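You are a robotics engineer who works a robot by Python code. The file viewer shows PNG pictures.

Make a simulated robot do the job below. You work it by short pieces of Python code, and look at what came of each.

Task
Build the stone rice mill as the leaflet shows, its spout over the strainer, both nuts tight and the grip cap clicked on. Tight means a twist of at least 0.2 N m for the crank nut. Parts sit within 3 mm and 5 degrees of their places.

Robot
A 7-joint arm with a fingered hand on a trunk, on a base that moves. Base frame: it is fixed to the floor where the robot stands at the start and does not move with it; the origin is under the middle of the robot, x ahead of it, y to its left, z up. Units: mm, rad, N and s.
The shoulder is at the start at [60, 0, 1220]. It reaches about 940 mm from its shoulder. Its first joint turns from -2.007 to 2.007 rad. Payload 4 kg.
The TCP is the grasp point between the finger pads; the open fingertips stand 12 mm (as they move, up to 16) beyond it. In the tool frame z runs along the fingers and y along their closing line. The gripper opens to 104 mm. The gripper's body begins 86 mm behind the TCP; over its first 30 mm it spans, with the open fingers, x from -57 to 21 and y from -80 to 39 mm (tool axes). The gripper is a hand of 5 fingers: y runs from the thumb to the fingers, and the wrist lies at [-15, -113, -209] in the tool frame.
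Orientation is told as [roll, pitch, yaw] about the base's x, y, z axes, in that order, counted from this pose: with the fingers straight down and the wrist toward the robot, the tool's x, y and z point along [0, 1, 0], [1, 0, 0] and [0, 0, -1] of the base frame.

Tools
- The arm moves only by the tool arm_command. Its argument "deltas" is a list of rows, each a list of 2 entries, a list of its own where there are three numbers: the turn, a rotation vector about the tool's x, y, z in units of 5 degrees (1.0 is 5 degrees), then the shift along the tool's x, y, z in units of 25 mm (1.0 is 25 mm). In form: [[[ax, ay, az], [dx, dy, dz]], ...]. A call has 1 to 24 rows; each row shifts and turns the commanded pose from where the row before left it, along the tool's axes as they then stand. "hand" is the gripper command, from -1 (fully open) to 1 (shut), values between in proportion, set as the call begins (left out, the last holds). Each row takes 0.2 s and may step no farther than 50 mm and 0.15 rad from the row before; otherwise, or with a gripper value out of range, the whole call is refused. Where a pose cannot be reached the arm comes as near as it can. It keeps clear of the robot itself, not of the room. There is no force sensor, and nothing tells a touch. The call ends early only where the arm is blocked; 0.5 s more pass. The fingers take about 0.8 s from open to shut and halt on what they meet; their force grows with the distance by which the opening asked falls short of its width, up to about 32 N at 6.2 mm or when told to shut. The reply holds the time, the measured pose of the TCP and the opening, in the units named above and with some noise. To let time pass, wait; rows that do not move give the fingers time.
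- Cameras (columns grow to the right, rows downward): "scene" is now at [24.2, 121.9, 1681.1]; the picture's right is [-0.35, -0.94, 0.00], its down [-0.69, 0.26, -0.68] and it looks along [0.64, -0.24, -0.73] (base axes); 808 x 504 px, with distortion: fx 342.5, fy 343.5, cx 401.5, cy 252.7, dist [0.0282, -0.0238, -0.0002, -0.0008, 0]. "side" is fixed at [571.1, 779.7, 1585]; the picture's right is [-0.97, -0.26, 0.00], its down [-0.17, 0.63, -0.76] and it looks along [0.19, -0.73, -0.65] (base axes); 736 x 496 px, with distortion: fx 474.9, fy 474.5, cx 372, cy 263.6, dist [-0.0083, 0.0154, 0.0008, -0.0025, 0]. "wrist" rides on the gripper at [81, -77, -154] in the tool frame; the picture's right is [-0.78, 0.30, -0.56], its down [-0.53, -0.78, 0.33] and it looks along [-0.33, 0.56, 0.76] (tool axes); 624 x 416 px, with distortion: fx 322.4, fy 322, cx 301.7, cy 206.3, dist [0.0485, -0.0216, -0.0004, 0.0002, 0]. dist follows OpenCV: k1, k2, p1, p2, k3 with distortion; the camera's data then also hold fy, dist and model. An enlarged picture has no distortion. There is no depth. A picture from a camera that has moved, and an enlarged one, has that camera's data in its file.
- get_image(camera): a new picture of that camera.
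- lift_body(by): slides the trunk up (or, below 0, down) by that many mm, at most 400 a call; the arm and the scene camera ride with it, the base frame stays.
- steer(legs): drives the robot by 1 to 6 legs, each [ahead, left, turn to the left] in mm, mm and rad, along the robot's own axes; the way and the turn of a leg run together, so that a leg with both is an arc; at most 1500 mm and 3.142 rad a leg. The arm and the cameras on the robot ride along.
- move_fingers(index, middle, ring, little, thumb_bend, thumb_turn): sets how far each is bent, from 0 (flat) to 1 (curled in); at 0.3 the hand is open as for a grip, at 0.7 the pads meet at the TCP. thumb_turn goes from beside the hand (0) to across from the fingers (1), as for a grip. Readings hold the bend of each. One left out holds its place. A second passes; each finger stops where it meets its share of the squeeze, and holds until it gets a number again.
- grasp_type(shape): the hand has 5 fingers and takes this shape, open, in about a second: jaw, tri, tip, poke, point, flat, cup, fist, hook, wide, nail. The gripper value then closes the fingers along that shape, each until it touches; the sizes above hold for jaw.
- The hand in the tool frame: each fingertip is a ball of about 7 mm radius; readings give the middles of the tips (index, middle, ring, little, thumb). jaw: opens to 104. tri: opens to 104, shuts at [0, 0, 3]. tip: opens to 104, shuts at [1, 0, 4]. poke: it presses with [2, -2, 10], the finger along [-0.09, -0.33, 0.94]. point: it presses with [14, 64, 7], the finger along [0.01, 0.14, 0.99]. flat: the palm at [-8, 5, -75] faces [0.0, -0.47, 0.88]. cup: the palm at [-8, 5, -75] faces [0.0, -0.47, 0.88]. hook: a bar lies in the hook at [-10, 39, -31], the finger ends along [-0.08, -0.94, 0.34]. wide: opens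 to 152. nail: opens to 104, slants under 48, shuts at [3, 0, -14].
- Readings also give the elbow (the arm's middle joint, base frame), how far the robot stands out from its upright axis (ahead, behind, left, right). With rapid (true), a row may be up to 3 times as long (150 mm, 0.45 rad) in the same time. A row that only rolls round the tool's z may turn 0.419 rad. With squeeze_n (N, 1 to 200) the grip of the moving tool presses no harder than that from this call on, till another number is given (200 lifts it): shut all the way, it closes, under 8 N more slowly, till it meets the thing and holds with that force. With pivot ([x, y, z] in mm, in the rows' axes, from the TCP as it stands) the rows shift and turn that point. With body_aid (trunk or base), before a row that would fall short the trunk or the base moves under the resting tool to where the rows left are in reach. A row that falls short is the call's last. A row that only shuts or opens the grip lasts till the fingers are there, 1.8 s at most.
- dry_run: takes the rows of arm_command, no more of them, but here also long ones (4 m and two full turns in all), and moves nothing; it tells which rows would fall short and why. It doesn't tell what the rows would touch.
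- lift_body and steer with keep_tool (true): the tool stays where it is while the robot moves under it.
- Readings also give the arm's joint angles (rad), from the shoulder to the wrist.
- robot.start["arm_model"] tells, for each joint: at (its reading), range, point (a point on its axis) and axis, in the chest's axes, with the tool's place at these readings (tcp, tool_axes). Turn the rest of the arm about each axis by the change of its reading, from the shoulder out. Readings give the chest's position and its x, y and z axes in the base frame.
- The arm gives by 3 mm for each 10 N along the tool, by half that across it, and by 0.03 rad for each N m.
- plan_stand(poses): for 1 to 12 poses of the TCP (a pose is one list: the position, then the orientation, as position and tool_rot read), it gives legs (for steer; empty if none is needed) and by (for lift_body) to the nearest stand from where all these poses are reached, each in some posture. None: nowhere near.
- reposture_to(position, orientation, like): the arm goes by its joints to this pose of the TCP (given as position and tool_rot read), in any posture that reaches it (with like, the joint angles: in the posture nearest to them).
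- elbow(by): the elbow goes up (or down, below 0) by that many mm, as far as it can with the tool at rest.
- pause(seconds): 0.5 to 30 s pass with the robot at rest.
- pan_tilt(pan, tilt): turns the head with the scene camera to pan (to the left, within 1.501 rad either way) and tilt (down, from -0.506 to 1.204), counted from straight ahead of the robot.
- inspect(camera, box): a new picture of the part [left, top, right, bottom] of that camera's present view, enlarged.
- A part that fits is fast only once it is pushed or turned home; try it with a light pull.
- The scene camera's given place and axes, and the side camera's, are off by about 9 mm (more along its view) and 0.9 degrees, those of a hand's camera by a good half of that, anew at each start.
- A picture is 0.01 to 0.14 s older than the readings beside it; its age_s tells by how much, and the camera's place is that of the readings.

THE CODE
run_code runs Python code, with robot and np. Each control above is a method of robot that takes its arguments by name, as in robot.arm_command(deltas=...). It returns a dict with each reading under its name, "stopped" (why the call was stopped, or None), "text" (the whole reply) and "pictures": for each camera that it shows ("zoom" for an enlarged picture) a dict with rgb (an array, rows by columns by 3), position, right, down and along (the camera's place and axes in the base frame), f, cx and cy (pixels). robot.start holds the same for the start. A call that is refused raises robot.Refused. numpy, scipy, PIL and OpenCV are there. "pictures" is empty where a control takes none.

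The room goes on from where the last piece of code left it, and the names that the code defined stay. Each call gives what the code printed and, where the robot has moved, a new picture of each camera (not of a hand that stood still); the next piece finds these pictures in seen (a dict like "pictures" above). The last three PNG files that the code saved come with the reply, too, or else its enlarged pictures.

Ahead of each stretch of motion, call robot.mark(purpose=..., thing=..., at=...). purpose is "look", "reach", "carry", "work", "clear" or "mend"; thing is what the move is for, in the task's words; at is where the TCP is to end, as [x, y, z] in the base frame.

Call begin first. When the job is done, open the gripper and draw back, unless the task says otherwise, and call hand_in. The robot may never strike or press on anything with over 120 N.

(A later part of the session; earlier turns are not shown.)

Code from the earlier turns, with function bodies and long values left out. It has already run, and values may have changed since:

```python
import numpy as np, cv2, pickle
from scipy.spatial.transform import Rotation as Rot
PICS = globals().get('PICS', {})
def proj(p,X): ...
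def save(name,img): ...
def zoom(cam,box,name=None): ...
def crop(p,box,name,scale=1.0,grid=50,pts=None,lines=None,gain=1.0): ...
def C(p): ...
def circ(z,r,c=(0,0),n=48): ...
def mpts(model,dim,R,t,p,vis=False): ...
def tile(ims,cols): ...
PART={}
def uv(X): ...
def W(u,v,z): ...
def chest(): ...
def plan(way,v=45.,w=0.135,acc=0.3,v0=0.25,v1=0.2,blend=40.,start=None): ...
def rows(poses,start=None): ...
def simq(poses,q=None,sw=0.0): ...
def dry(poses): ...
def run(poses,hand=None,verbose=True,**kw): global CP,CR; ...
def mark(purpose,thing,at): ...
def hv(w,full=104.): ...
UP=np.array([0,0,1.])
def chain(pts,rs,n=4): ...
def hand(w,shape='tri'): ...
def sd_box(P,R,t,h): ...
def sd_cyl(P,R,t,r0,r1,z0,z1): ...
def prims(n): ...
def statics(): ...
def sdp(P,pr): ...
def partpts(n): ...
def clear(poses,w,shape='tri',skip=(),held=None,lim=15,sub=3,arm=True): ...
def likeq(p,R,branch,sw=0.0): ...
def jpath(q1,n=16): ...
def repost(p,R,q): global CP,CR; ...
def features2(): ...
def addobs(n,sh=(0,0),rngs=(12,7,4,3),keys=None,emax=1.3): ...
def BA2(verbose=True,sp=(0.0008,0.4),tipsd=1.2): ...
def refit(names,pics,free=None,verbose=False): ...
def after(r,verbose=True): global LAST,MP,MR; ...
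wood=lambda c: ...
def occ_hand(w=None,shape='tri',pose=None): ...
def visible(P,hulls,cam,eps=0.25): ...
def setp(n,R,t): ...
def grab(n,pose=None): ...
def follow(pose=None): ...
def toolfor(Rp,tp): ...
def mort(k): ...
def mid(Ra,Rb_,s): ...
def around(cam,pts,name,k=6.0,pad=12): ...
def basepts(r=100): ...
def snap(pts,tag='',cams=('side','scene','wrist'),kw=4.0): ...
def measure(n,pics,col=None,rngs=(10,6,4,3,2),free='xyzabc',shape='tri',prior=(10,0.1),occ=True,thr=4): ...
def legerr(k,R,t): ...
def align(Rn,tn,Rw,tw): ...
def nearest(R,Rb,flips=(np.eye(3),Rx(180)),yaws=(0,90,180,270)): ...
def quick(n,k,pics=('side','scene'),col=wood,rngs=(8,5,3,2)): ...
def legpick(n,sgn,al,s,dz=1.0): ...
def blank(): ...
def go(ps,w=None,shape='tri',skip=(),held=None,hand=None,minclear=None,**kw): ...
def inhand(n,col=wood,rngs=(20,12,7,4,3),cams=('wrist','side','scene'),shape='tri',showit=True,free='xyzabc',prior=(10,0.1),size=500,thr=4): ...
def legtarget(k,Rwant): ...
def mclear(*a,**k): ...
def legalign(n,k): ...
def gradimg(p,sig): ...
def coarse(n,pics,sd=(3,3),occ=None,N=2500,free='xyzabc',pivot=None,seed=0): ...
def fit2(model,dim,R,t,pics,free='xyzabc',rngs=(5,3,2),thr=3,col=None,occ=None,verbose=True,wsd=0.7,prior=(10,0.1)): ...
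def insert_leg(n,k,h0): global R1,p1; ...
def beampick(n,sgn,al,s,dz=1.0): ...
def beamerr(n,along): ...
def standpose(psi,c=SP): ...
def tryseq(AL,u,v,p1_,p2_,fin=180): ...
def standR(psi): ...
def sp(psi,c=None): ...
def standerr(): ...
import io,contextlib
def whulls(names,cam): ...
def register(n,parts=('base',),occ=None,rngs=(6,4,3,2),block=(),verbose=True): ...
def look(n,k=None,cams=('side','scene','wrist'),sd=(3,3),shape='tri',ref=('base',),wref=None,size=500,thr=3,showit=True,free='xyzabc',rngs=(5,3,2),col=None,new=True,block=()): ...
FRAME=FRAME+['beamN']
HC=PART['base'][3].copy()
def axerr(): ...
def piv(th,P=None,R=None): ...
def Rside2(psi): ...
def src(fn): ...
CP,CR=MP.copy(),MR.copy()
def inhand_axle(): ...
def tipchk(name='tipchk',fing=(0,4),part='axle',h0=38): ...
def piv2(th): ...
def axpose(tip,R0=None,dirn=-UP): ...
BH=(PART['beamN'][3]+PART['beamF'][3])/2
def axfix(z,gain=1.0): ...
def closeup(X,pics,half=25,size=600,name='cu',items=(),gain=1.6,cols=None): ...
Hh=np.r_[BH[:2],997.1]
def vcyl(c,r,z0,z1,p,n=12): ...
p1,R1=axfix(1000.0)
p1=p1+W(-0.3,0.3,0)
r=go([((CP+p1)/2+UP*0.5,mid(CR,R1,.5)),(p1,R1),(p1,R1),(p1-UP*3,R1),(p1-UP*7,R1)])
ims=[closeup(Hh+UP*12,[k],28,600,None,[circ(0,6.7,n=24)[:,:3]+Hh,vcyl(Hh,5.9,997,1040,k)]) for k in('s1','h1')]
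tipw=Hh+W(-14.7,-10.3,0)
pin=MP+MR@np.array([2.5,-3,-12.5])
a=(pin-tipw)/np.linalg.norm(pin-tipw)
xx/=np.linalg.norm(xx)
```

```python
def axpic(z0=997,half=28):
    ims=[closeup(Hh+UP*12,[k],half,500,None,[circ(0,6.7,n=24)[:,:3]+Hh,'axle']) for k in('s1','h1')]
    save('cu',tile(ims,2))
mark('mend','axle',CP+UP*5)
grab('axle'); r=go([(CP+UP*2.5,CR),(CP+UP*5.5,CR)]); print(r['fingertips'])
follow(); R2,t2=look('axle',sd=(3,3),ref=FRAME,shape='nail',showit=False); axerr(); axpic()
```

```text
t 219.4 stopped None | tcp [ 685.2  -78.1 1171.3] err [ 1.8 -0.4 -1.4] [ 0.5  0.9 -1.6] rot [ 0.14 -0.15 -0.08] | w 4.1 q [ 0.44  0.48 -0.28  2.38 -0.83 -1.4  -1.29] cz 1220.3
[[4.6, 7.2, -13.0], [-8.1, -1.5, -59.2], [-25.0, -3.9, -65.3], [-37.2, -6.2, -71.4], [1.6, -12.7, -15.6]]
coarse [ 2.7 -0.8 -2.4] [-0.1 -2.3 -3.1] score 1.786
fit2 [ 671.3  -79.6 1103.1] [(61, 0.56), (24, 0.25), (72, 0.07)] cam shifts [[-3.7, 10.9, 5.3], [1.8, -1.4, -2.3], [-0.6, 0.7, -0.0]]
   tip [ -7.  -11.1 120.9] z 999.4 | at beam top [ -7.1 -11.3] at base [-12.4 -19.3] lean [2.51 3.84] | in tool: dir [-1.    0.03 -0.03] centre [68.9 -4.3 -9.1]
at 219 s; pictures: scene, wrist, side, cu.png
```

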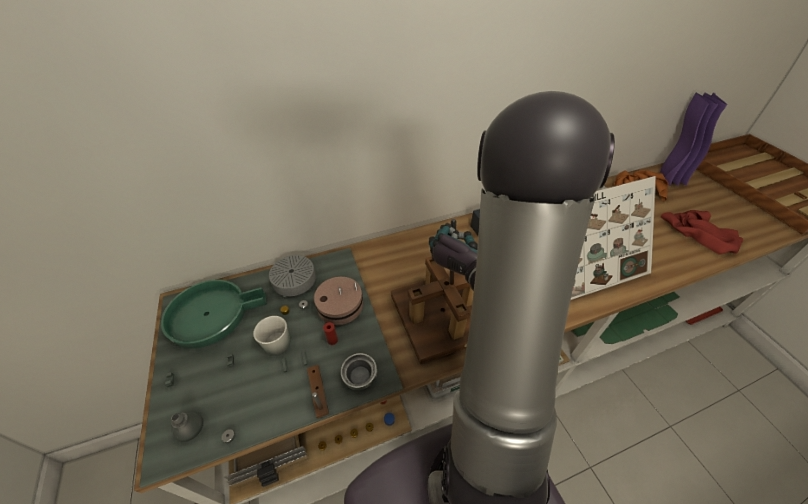

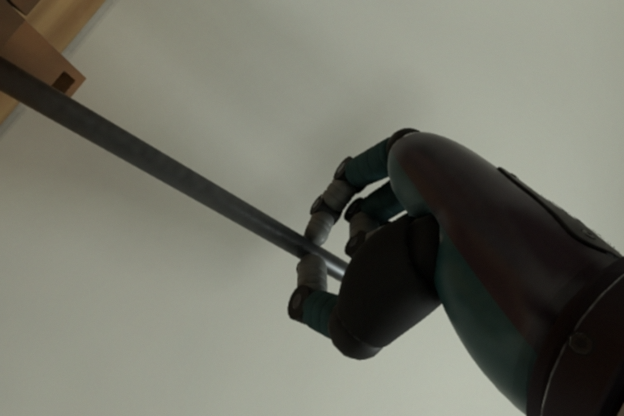

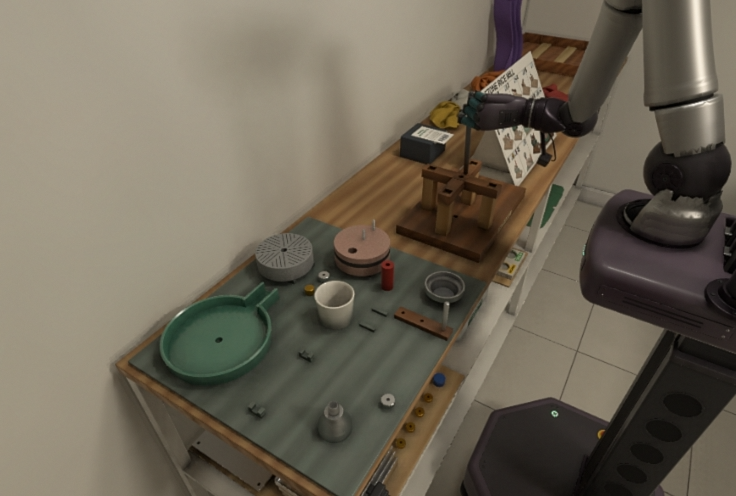

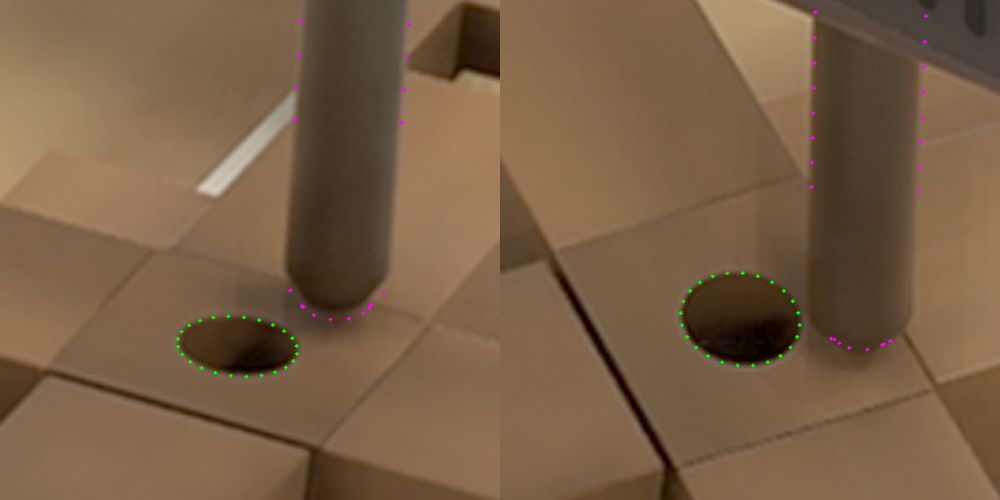

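```python
def axfix2(z,gain=1.2,xy=None):
    m,d,R,t=PART['axle']; a=R[:,2]*np.sign(R[2,2]); tip=t-a*104.2
    pin=MP+MR@np.array([3,-3,-13.]); pin=t+a*((pin-t)@a); L=(pin-tip)@a
    D=Rot.from_rotvec(np.cross(a,UP)*gain).as_matrix(); xy=(BH[:2]+HC[:2])/2 if xy is None else xy
    return np.r_[xy,z+L]+D@(CP-pin),D@CR
p1,R1=axfix2(1001.5)
r=go(plan([((CP+p1)/2+UP*1.5,mid(CR,R1,.5),30),(p1,R1)],v=5,w=0.022)); print(r['fingertips'])
m,d,R,t=PART['axle']; setp('axle',np.eye(3),np.r_[BH[:2],1001.5+104.2])
R2,t2=look('axle',sd=(3,2),ref=FRAME,shape='nail',showit=False); axerr(); axpic()
```

```text
t 221.0 stopped None | tcp [ 682.8  -78.5 1174.7] err [ 0.2 -0.4 -1.2] [-0.1  0.5 -1.7] rot [-0.22 -0.09 -0.08] | w 4.1 q [ 0.47  0.51 -0.26  2.38 -0.82 -1.49 -1.25] cz 1220.4
[[4.2, 6.6, -13.9], [-8.1, -1.5, -59.2], [-25.0, -3.9, -65.3], [-37.2, -6.2, -71.4], [1.6, -12.7, -15.6]]
coarse [ 1.8  0.  -1.2] [ 1.  -1.  -1.3] score 1.747
fit2 [ 674.8  -74.3 1104.8] [(64, 0.58), (24, 0.32), (73, 0.03)] cam shifts [[-1.7, 5.3, 2.6], [0.1, -0.3, -0.4], [0.0, 0.7, 0.0]]
   tip [  3.2   3.1 122.4] z 1000.9 | at beam top [3.2 3.1] at base [5.8 5.3] lean [-1.21 -1.05] | in tool: dir [-1.    0.01 -0.03] centre [70.  -2.7 -7.4]
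at 221 s; pictures: scene, wrist, side, cu.png
```

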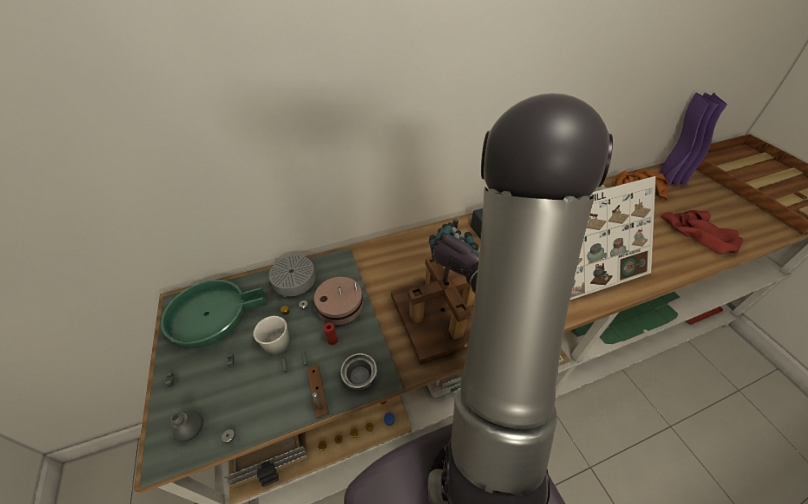

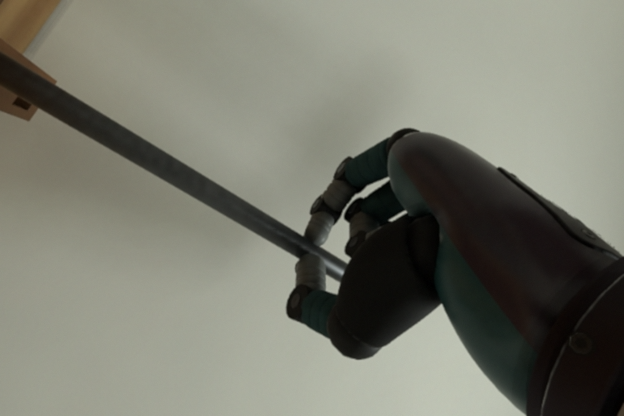

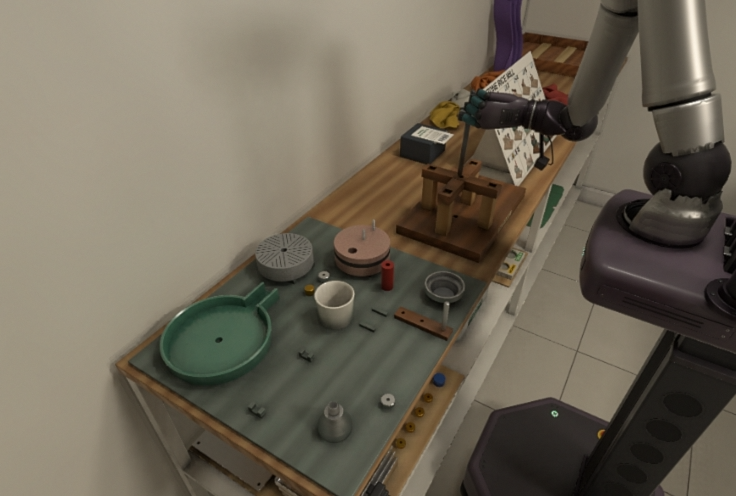

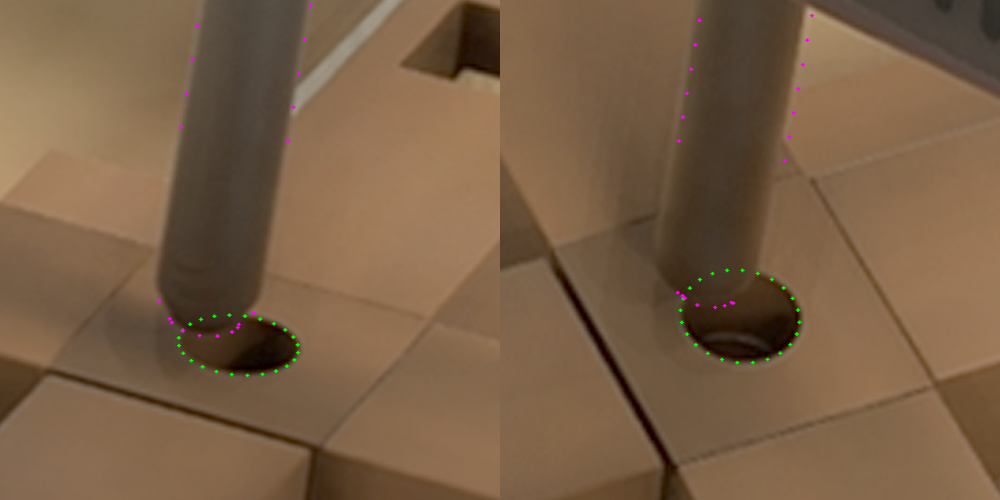

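```python
p1,R1=axfix2(1000.0,0.95,BH[:2])
r=go([((CP+p1)/2,mid(CR,R1,.5)),(p1,R1)]); print(r['fingertips'])
setp('axle',np.eye(3),np.r_[BH[:2],1000+104.2])
R2,t2=look('axle',sd=(3,2),ref=FRAME,shape='nail',showit=False); axerr(); axpic()
```

```text
t 221.9 stopped None | tcp [ 684.2  -76.6 1174. ] err [ 1.4  0.8 -1.1] [ 0.9  0.6 -0. ] rot [-0.13 -0.19 -0.07] | w 4.8 q [ 0.45  0.49 -0.27  2.38 -0.82 -1.45 -1.25] cz 1220.4
[[7.2, 7.2, -13.2], [-8.1, -1.5, -59.2], [-25.0, -3.9, -65.3], [-37.2, -6.2, -71.4], [2.9, -13.9, -15.0]]
coarse [-7.8 -3.   0.5] [-2.7  7.2  4.1] score 1.775
fit2 [ 665.5  -77.8 1104.6] [(62, 0.54), (28, 0.26), (71, 0.05)] cam shifts [[-1.2, 3.9, 2.0], [0.1, -0.2, -0.3], [-0.5, 0.2, -0.0]]
   tip [-20.9  -7.8 123. ] z 1001.5 | at beam top [-21.4  -8. ] at base [-36.  -14.3] lean [6.95 3.  ] | in tool: dir [-0.99  0.12  0.05] centre [ 69.8 -10.9 -13.5]
at 222 s; pictures: scene, wrist, side, cu.png
```

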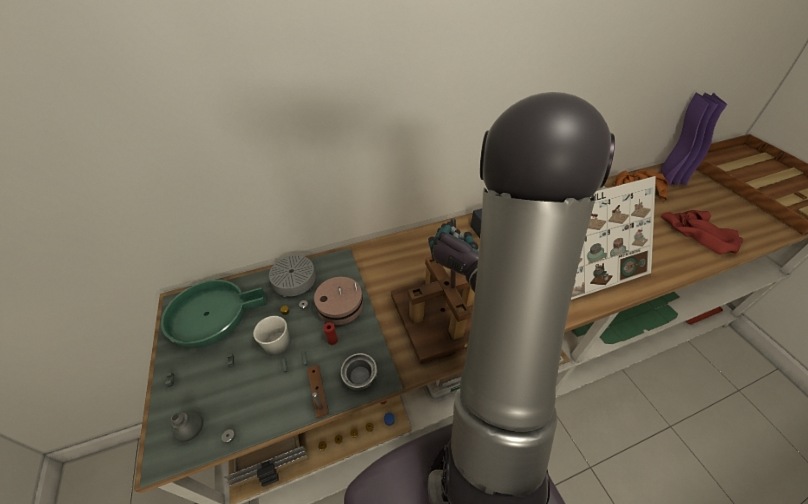

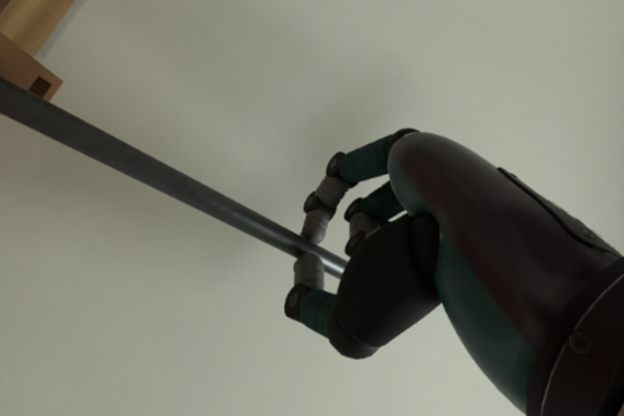

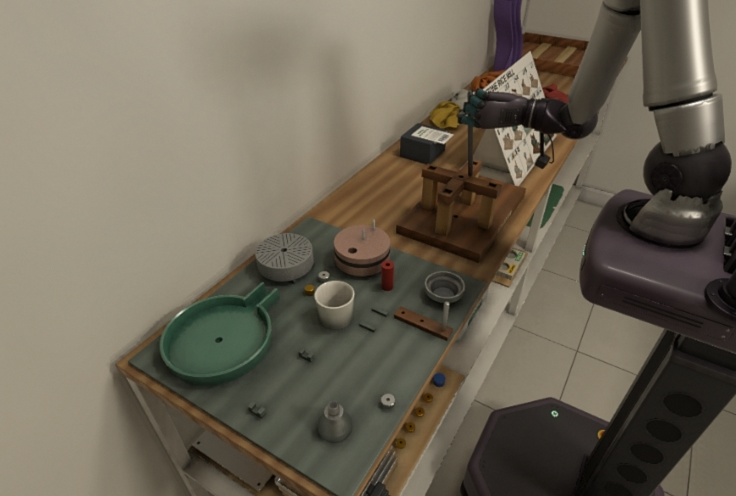

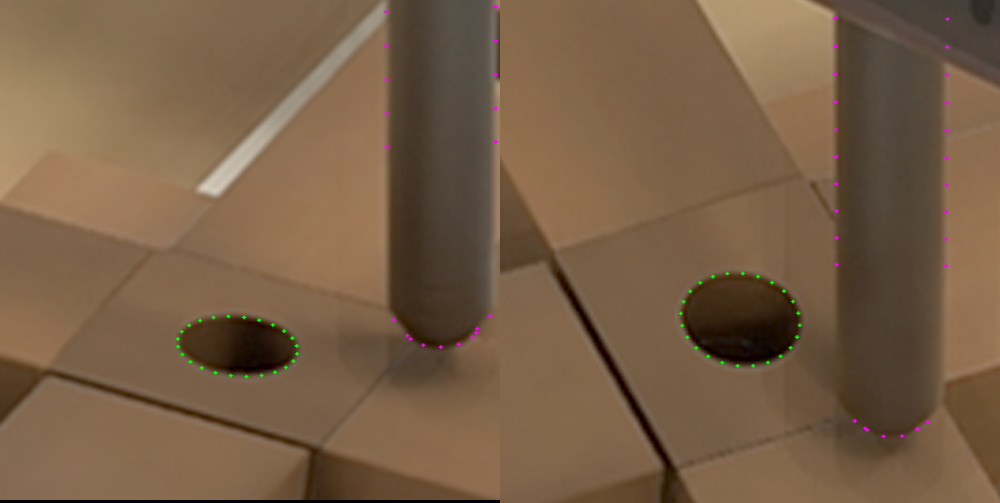

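```python
r=run([(CP,CR)],hand=1.0,squeeze_n=6); print(r['fingertips'])
R2,t2=look('axle',sd=(5,4),ref=FRAME,shape='nail',showit=False); axerr(); axpic()
```

```text
t 222.8 stopped None | tcp [ 684.3  -76.6 1174.7] err [ 1.5  0.8 -0.4] [ 1.   0.7 -0.1] rot [-0.25  0.02 -0.07] | w 5.5 q [ 0.45  0.49 -0.27  2.38 -0.82 -1.45 -1.25] cz 1220.4
[[5.1, 8.4, -13.2], [-8.1, -1.5, -59.2], [-25.0, -3.9, -65.3], [-37.2, -6.2, -71.4], [5.1, -14.5, -15.3]]
coarse [13.9  9.4 -1.1] [  8.2 -11.2   2. ] score 1.701
fit2 [ 678.9  -68.1 1103.9] [(64, 0.56), (32, 0.45), (76, 0.06)] cam shifts [[-1.5, 4.2, 2.2], [2.8, -1.7, -3.4], [-0.5, 0.4, -0.4]]
   tip [ 13.4  16.5 122.2] z 1000.7 | at beam top [13.6 16.8] at base [23.1 27.4] lean [-4.55 -5.07] | in tool: dir [-0.99 -0.11 -0.06] centre [71.1  4.2 -6.4]
at 223 s; pictures: scene, wrist, side, cu.png
```

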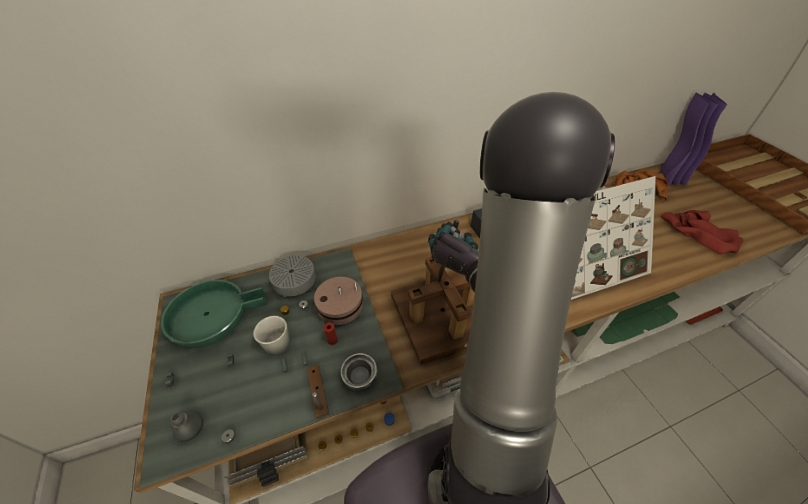

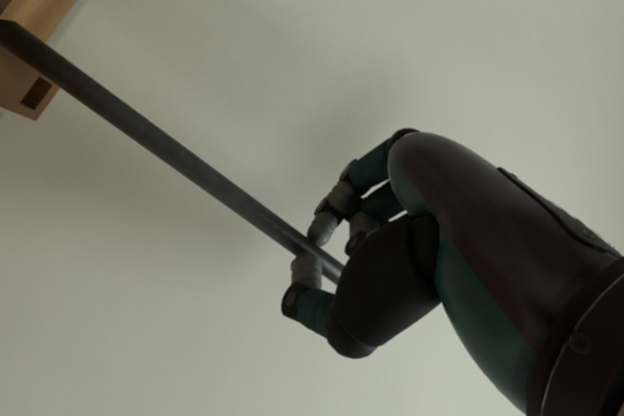

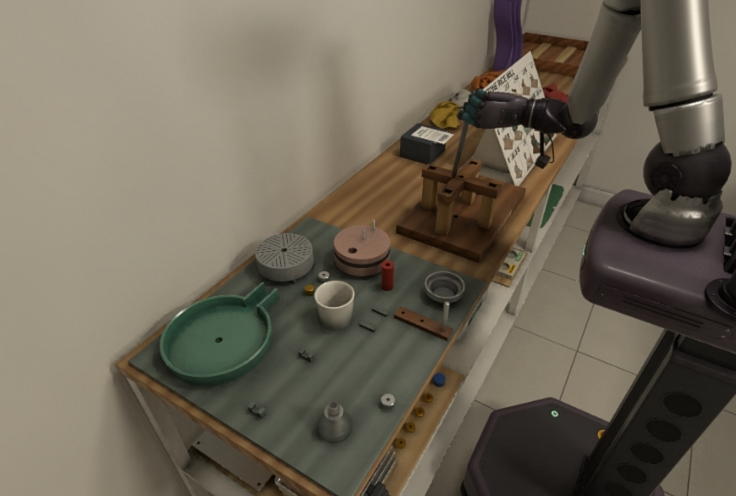

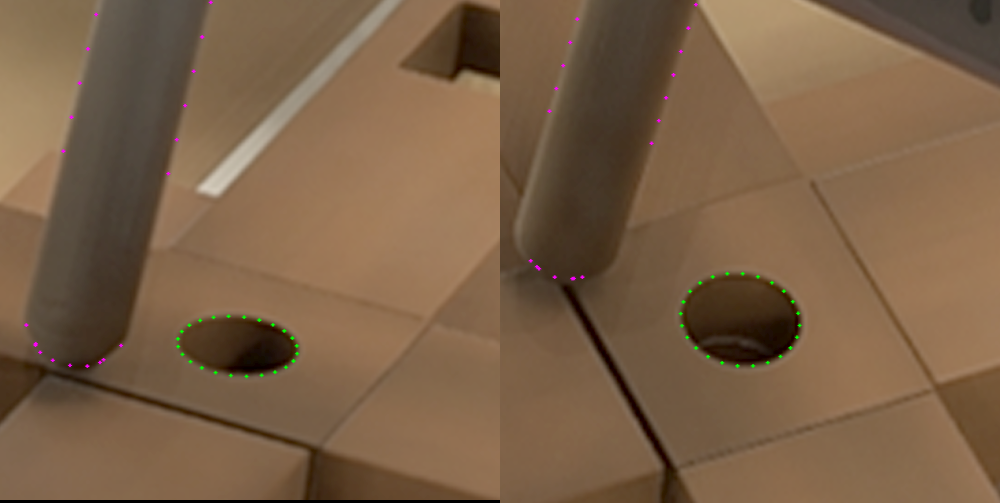

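```python
def axquick(verbose=True):
    box=np.vstack([Hh+W(45,45,-5),Hh+W(-45,-45,-5),Hh+W(45,-45,0),Hh+W(-45,45,0),MP+UP*50])
    for c,n,k in(('side','s1',6.),('scene','h1',6.)):
        ex=PICS[n].get('extra'); around(c,box,n+'q',k); PICS[n+'q']['extra']=ex
    zoom('wrist',[0,0,400,300],'wq')
    pin=MP+MR@np.array([3,-3,-13.]); m,d,R,t=PART['axle']; a=R[:,2]*np.sign(R[2,2]); L=(pin-t)@a
    setp('axle',np.eye(3),pin-UP*L)
    with contextlib.redirect_stdout(io.StringIO()):
        oc=occ_hand(shape='nail'); coarse('axle',['s1q','h1q','wq'],(1.2,5),oc,free='xyab',pivot=pin,N=2000)
        d,R2,t2=fit2(*PART['axle'],['s1q','h1q','wq'],'xyzab',occ=oc); setp('axle',R2,t2)
    if verbose: axerr()
for i in range(5):
    r=robot.pause(seconds=0.5+0.1*(i%3)); after(r,False); print(r['time'],r['fingertips'][0],r['fingertips'][4]); axquick()
blank()
```

```text
223.3 [4.9, 7.3, -14.5] [5.1, -14.5, -15.3]
   tip [ 11.1  14.6 121.1] z 999.6 | at beam top [11.3 14.8] at base [19.1 24.3] lean [-3.73 -4.57] | in tool: dir [-0.99 -0.09 -0.05] centre [72.   3.  -6.5]
223.9 [4.9, 7.3, -14.5] [4.3, -14.5, -14.7]
   tip [  5.5   7.7 120.4] z 998.9 | at beam top [5.5 7.8] at base [ 9.5 12.8] lean [-1.92 -2.39] | in tool: dir [-1.   -0.04 -0.04] centre [72.2 -0.7 -7.2]
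224.6 [4.9, 7.3, -14.5] [4.3, -14.5, -14.7]
   tip [  5.2   9.1 121.3] z 999.8 | at beam top [5.3 9.2] at base [ 9.  14.9] lean [-1.8  -2.75] | in tool: dir [-1.   -0.05 -0.04] centre [71.3 -0.1 -7.5]
225.1 [4.9, 7.3, -14.5] [4.3, -14.5, -14.7]
   tip [  5.1   8.5 121.4] z 999.9 | at beam top [5.2 8.6] at base [ 8.8 14. ] lean [-1.75 -2.57] | in tool: dir [-1.   -0.04 -0.04] centre [71.3 -0.4 -7.4]
225.7 [4.9, 7.3, -14.5] [4.3, -14.5, -14.7]
   tip [  5.5   8.7 121.5] z 1000.0 | at beam top [5.6 8.8] at base [ 9.5 14.2] lean [-1.89 -2.59] | in tool: dir [-1.   -0.05 -0.04] centre [71.1 -0.2 -7.4]
at 226 s; pictures: scene, wrist, side, z.png
```

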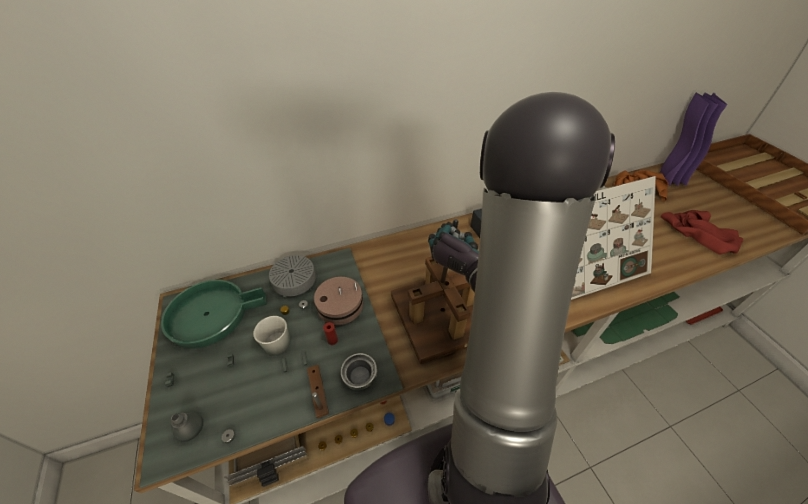

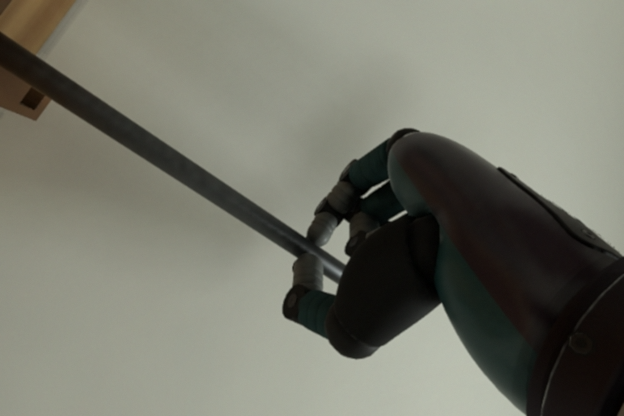

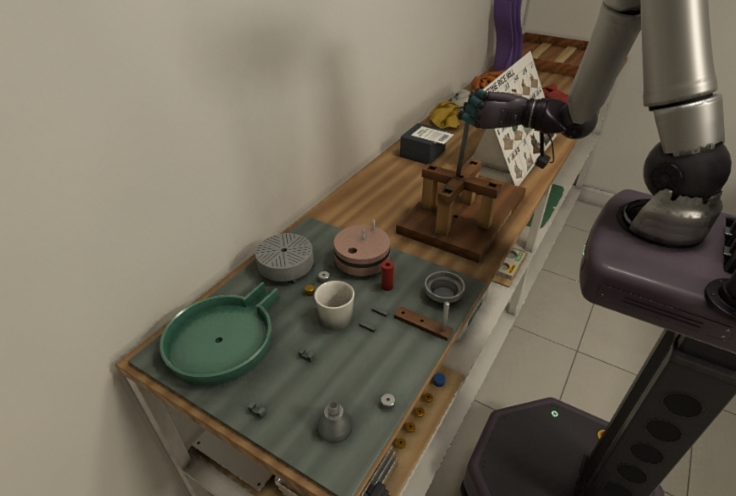

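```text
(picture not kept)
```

```python
def axtip():
    m,d,R,t=PART['axle']; a=R[:,2]*np.sign(R[2,2]); return t-a*104.2,a
tip,a=axtip(); dlt=np.r_[BH[:2]-tip[:2],0]
s_=[0.06,0.22,0.5,0.78,0.94,1,1]
P_=CP.copy(); mark('carry','axle',P_+dlt-UP*141)
r=go([(P_+dlt*s,CR) for s in s_]); print(r['fingertips'][0],r['fingertips'][4]); axquick()
ims=[closeup(Hh+UP*12,[k],28,500,None,[circ(0,6.7,n=24)[:,:3]+Hh,'axle']) for k in('s1q','h1q')]; save('cu',tile(ims,2))
```

```text
t 227.1 stopped None | tcp [ 678.8  -84.7 1173.8] err [ 1.7  1.  -1.4] [ 1.   1.4 -1. ] rot [-0.12  0.1  -0.05] | w 6.7 q [ 0.48  0.5  -0.28  2.38 -0.85 -1.47 -1.24] cz 1220.4
[3.4, 7.8, -14.0] [2.9, -13.7, -14.9]
   tip [ -4.1  -4.8 120.4] z 998.9 | at beam top [-4.1 -4.8] at base [-3.1 -3.3] lean [-0.49 -0.69] | in tool: dir [-1.   -0.01 -0.04] centre [71.2 -2.7 -7.7]
at 227 s; pictures: scene, wrist, side, cu.png
```

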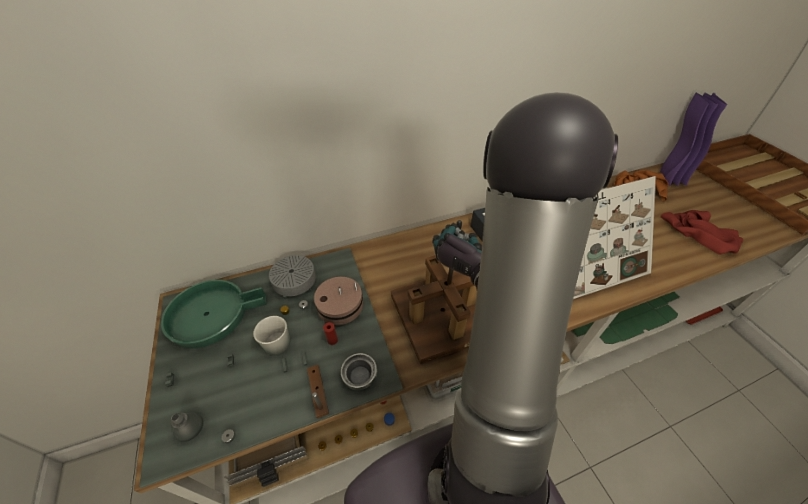

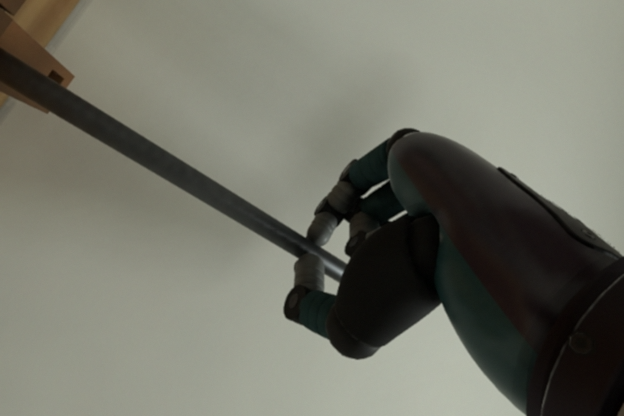

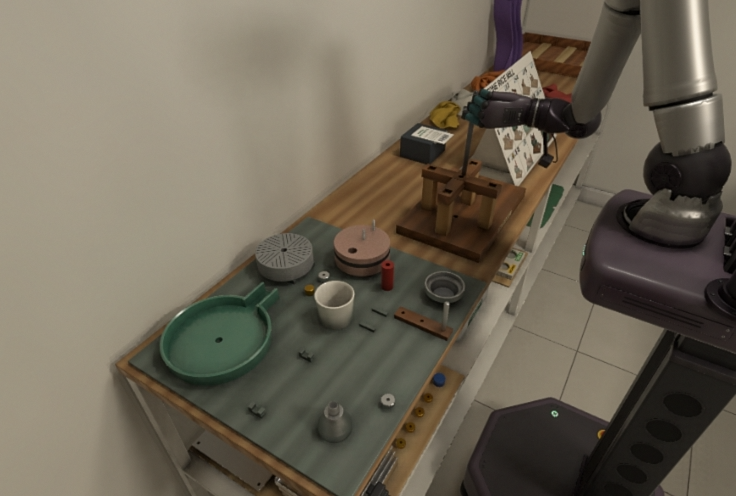

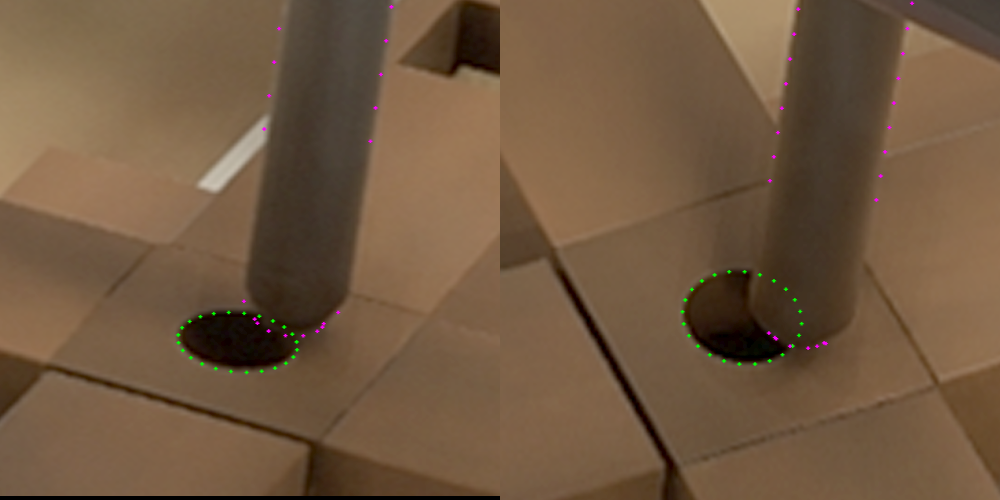

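```python
for i in range(3):
    r=robot.pause(seconds=0.5+0.1*(i%3)); after(r,False); print(r['time'],r['fingertips'][0],r['fingertips'][4]); axquick()
blank()
```

```text
227.6 [3.4, 7.8, -14.0] [2.9, -13.7, -14.9]
   tip [ -3.7  -5.2 120.7] z 999.2 | at beam top [-3.7 -5.2] at base [-2.  -4.1] lean [-0.8  -0.53] | in tool: dir [-1.   -0.01 -0.04] centre [71.  -2.7 -7.5]
228.2 [3.4, 7.8, -14.0] [2.9, -13.7, -14.9]
   tip [ -3.3  -5.1 120.1] z 998.6 | at beam top [-3.3 -5.1] at base [-1.4 -3.8] lean [-0.93 -0.6 ] | in tool: dir [-1.   -0.01 -0.05] centre [71.5 -2.8 -7.4]
228.9 [3.4, 7.8, -14.0] [2.9, -13.7, -14.9]
   tip [ -3.2  -5.2 120.2] z 998.7 | at beam top [-3.2 -5.2] at base [-1.2 -4.1] lean [-0.95 -0.54] | in tool: dir [-1.   -0.01 -0.05] centre [71.4 -2.8 -7.3]
at 229 s; pictures: scene, wrist, side, z.png
```

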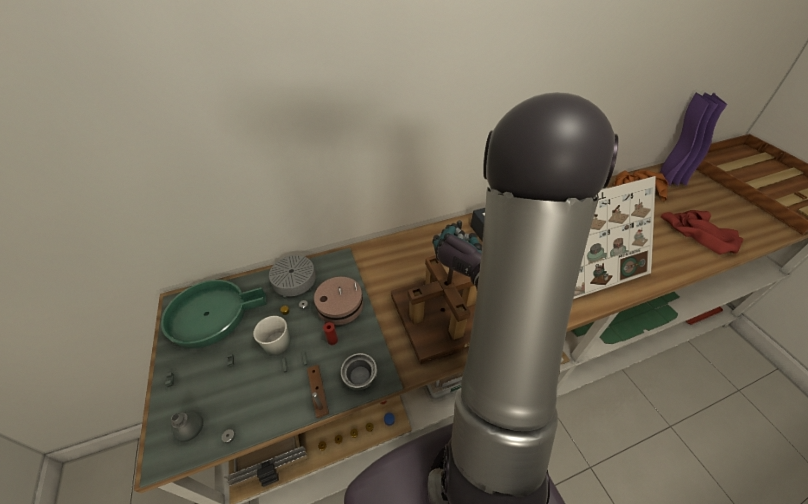

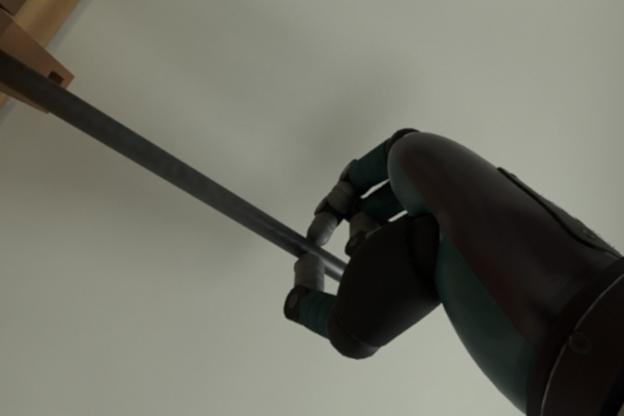

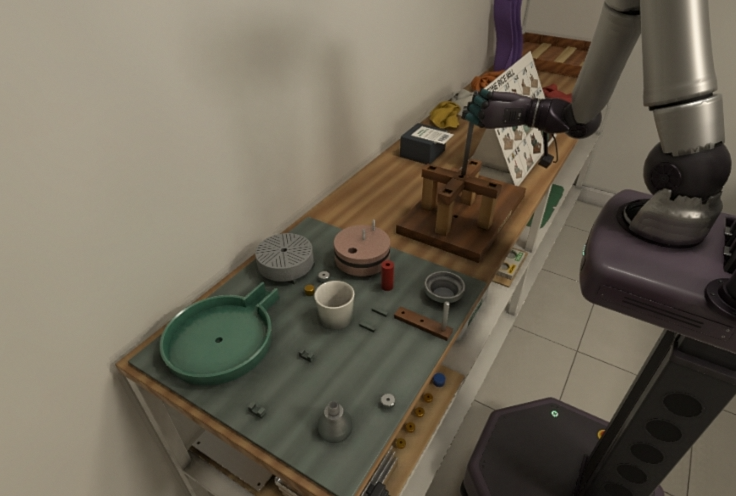

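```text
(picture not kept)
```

```python
tip,a=axtip(); dlt=np.r_[BH[:2]-tip[:2],0]; P_=CP.copy()
r=go([(P_+dlt*s-UP*z,CR) for s,z in((0.2,0),(0.6,0),(0.92,0),(1,0.5),(1,2.5),(1,5.5))]); print(r['fingertips'][0],r['fingertips'][4]); axquick()
ims=[closeup(Hh+UP*12,[k],28,500,None,[circ(0,6.7,n=24)[:,:3]+Hh,'axle']) for k in('s1q','h1q')]; save('cu',tile(ims,2))
```

```text
t 230.6 stopped None | tcp [ 680.6  -80.5 1169.4] err [ 0.7 -0.6 -0.2] [ 0.7 -0.7 -1.2] rot [-0.19 -0.1  -0.1 ] | w 6.7 q [ 0.47  0.52 -0.27  2.38 -0.83 -1.47 -1.26] cz 1220.4
[3.4, 7.8, -14.0] [2.9, -13.7, -14.9]
   tip [ -0.2  -1.3 117.4] z 995.9 | at beam top [-0.3 -1.3] at base [ 1.6 -0.5] lean [-0.88 -0.41] | in tool: dir [-1.   -0.   -0.04] centre [69.7 -2.3 -6.7]
at 231 s; pictures: scene, wrist, side, cu.png
```

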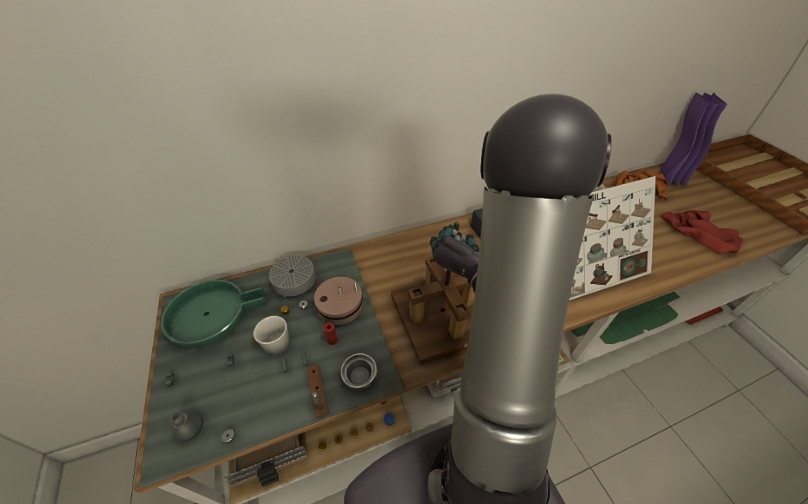

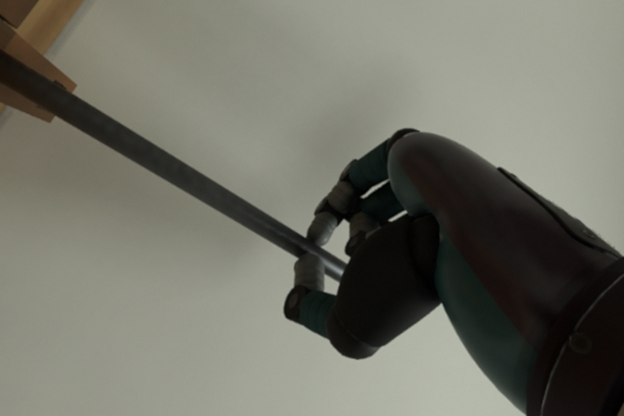

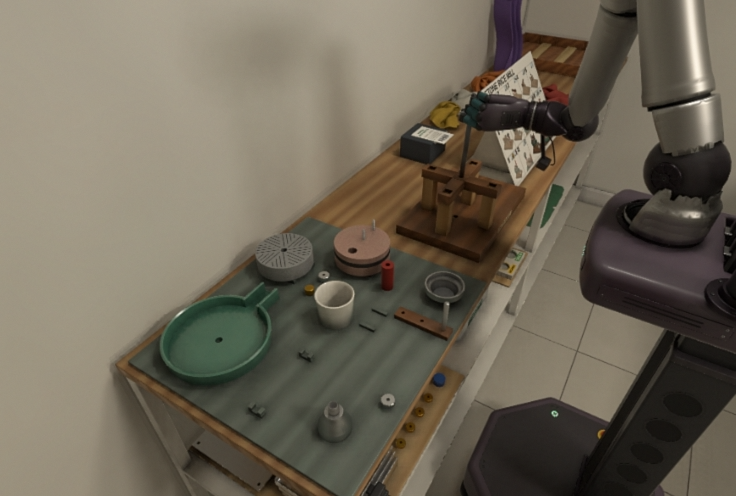

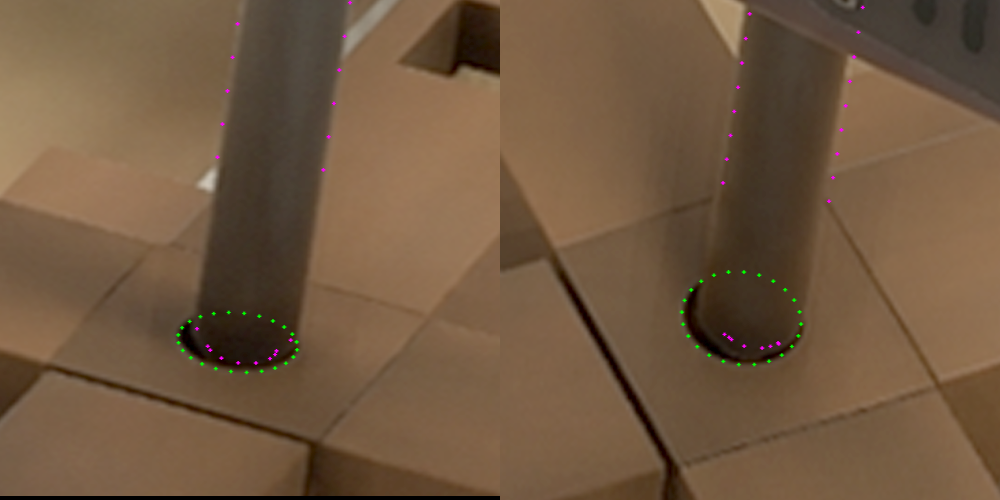

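```python
tip,a=axtip(); pin=tip+a*172; dlt=np.r_[(BH[:2]+HC[:2])/2-pin[:2],0]; print(uv(dlt)); P_=CP.copy()
ps=[(P_+dlt*s-UP*z,CR) for s,z in((0.4,2),(0.8,6),(1,12),(1,20),(1,30),(1,42),(1,56),(1,70),(1,84),(1,96),(1,105),(1,111))]
grab('axle'); r=go(ps); print(r['fingertips'][0],r['fingertips'][4])
follow(); R2,t2=look('axle',sd=(1.5,1),ref=FRAME,shape='nail',showit=True,block=()); axerr()
ims=[closeup(HC+UP*12,[k],28,500,None,[circ(0,6.6,n=24)[:,:3]+HC,'axle']) for k in('s1','h1')]; save('cu',tile(ims,2))
```

```text
[2.73 2.81 0.  ]
t 233.6 stopped None | tcp [ 683.2  -78.6 1057.4] err [ 0.5 -1.4 -1.2] [-0.  -0.6 -0.6] rot [-0.14 -0.04 -0.06] | w 6.7 q [ 0.5   0.95 -0.21  2.27 -0.75 -1.72 -1.47] cz 1220.4
[3.4, 7.8, -14.0] [2.9, -13.7, -14.9]
coarse [-1.2 -0.7 -0.4] [-0.4  0.1 -0.4] score 1.083
fit2 [673.2 -75.8 987.9] [(40, 0.42), (21, 0.32), (19, 0.05)] cam shifts [[-1.5, 4.5, 2.7], [-0.9, 0.3, 1.2], [-0.3, 0.5, -0.0]]
   tip [ 0.5 -0.2  5.4] z 883.9 | at beam top [-0.8 -0.4] at base [ 0.6 -0.2] lean [-0.66 -0.1 ] | in tool: dir [-1.    0.   -0.04] centre [69.8 -3.2 -7.7]
at 234 s; pictures: scene, wrist, side, c552044.png, cu.png
```

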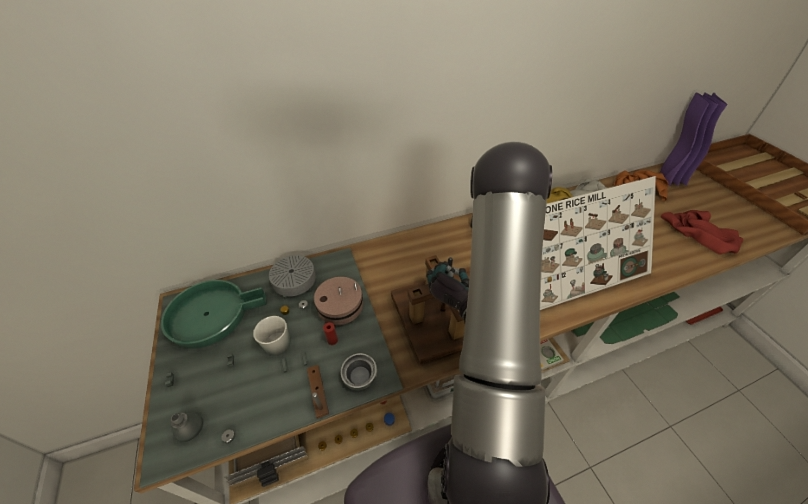

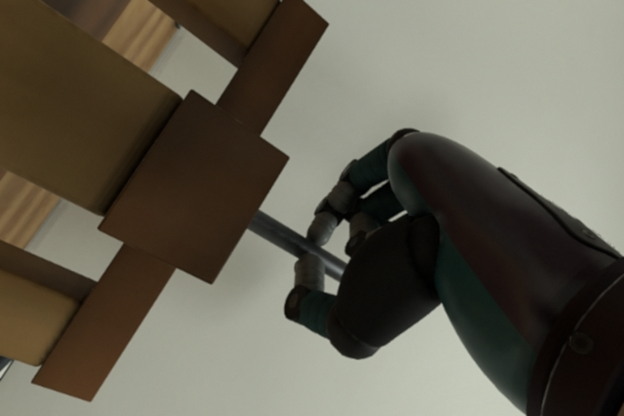

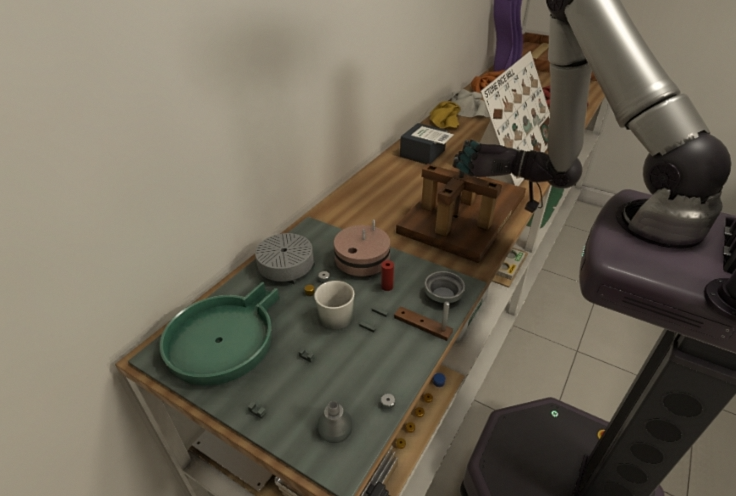

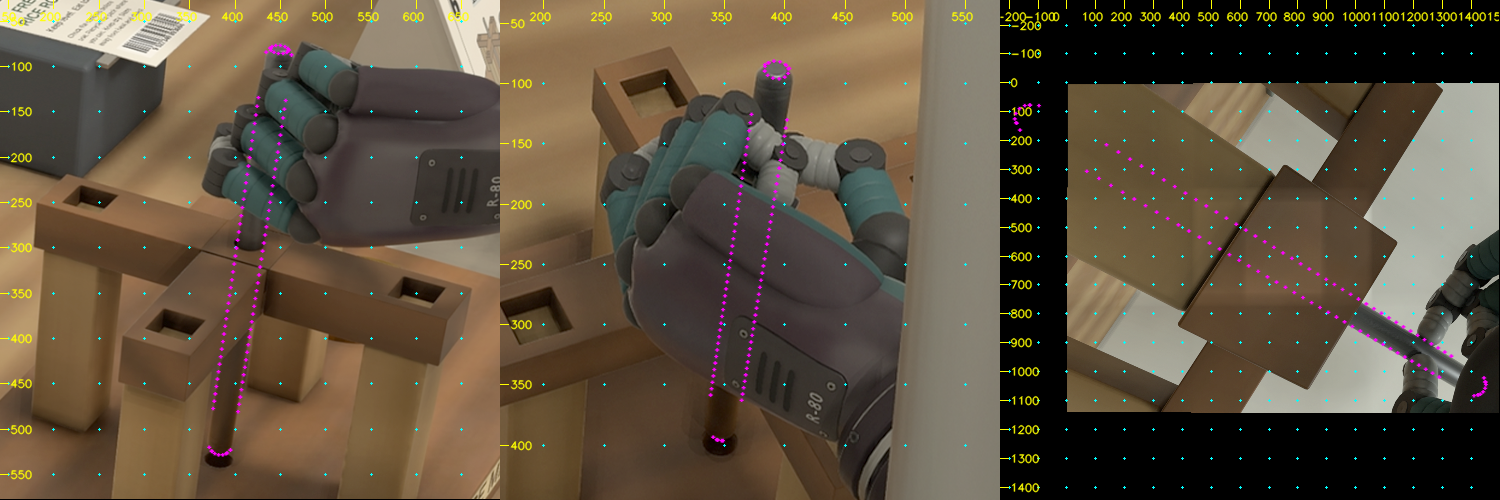

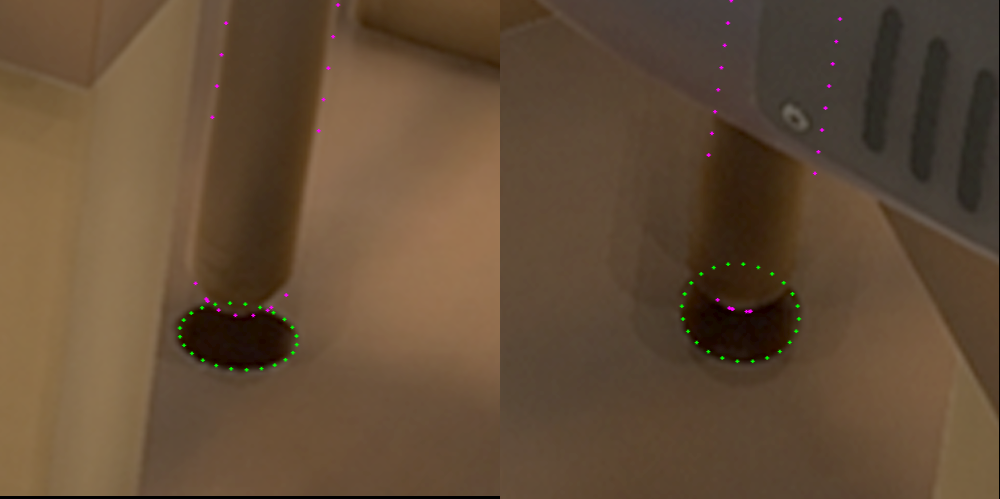

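```python
P_=CP.copy()+W(0.4,0.3,0); grab('axle')
ps=[(P_-UP*z,CR) for z in(3,7,12,18,23,26,28)]
clear(ps,8,'nail',skip=('axle',),lim=20)
r=go(ps); print(r['fingertips'][0],r['fingertips'][4])
follow(); R2,t2=look('axle',sd=(2,0.5),ref=FRAME,shape='nail',showit=True); axerr()
ims=[closeup(PART['axle'][3]+UP*100,[k],22,400,None,['axle']) for k in('s1','h1')]+[closeup(HC+UP*8,[k],22,400,None,[circ(0,6.6,n=24)[:,:3]+HC]) for k in('s1','h1')]; save('cu',tile(ims,4))
```

```text
clear: beamF/index 16.5@6, beamN/palm 19.3@6 of 7
t 235.4 stopped None | tcp [ 684.4  -78.6 1031.5] err [ 1.3 -1.8  0.9] [-0.2 -0.4  0.2] rot [-0.12 -0.05 -0.2 ] | w 6.7 q [ 0.5   1.05 -0.19  2.23 -0.73 -1.76 -1.5 ] cz 1220.5
[3.4, 7.8, -14.0] [0.6, -14.2, -14.5]
coarse [0.3 0.3 1.5] [-0.4  0.5  0. ] score 0.802
fit2 [675.6 -77.6 962.4] [(34, 0.55), (18, 0.41), (0, None)] cam shifts [[-1.8, 5.0, 3.2], [-0.9, 0.5, 1.3], [0.0, 0.0, 0.0]]
   tip [  2.  -4. -20.] z 858.5 | at beam top [ 1.8 -1.5] at base [ 2.  -3.6] lean [-0.11  1.03] | in tool: dir [-1.    0.03 -0.04] centre [69.3 -4.1 -5.7]
at 235 s; pictures: scene, wrist, side, c552500.png, cu.png
```

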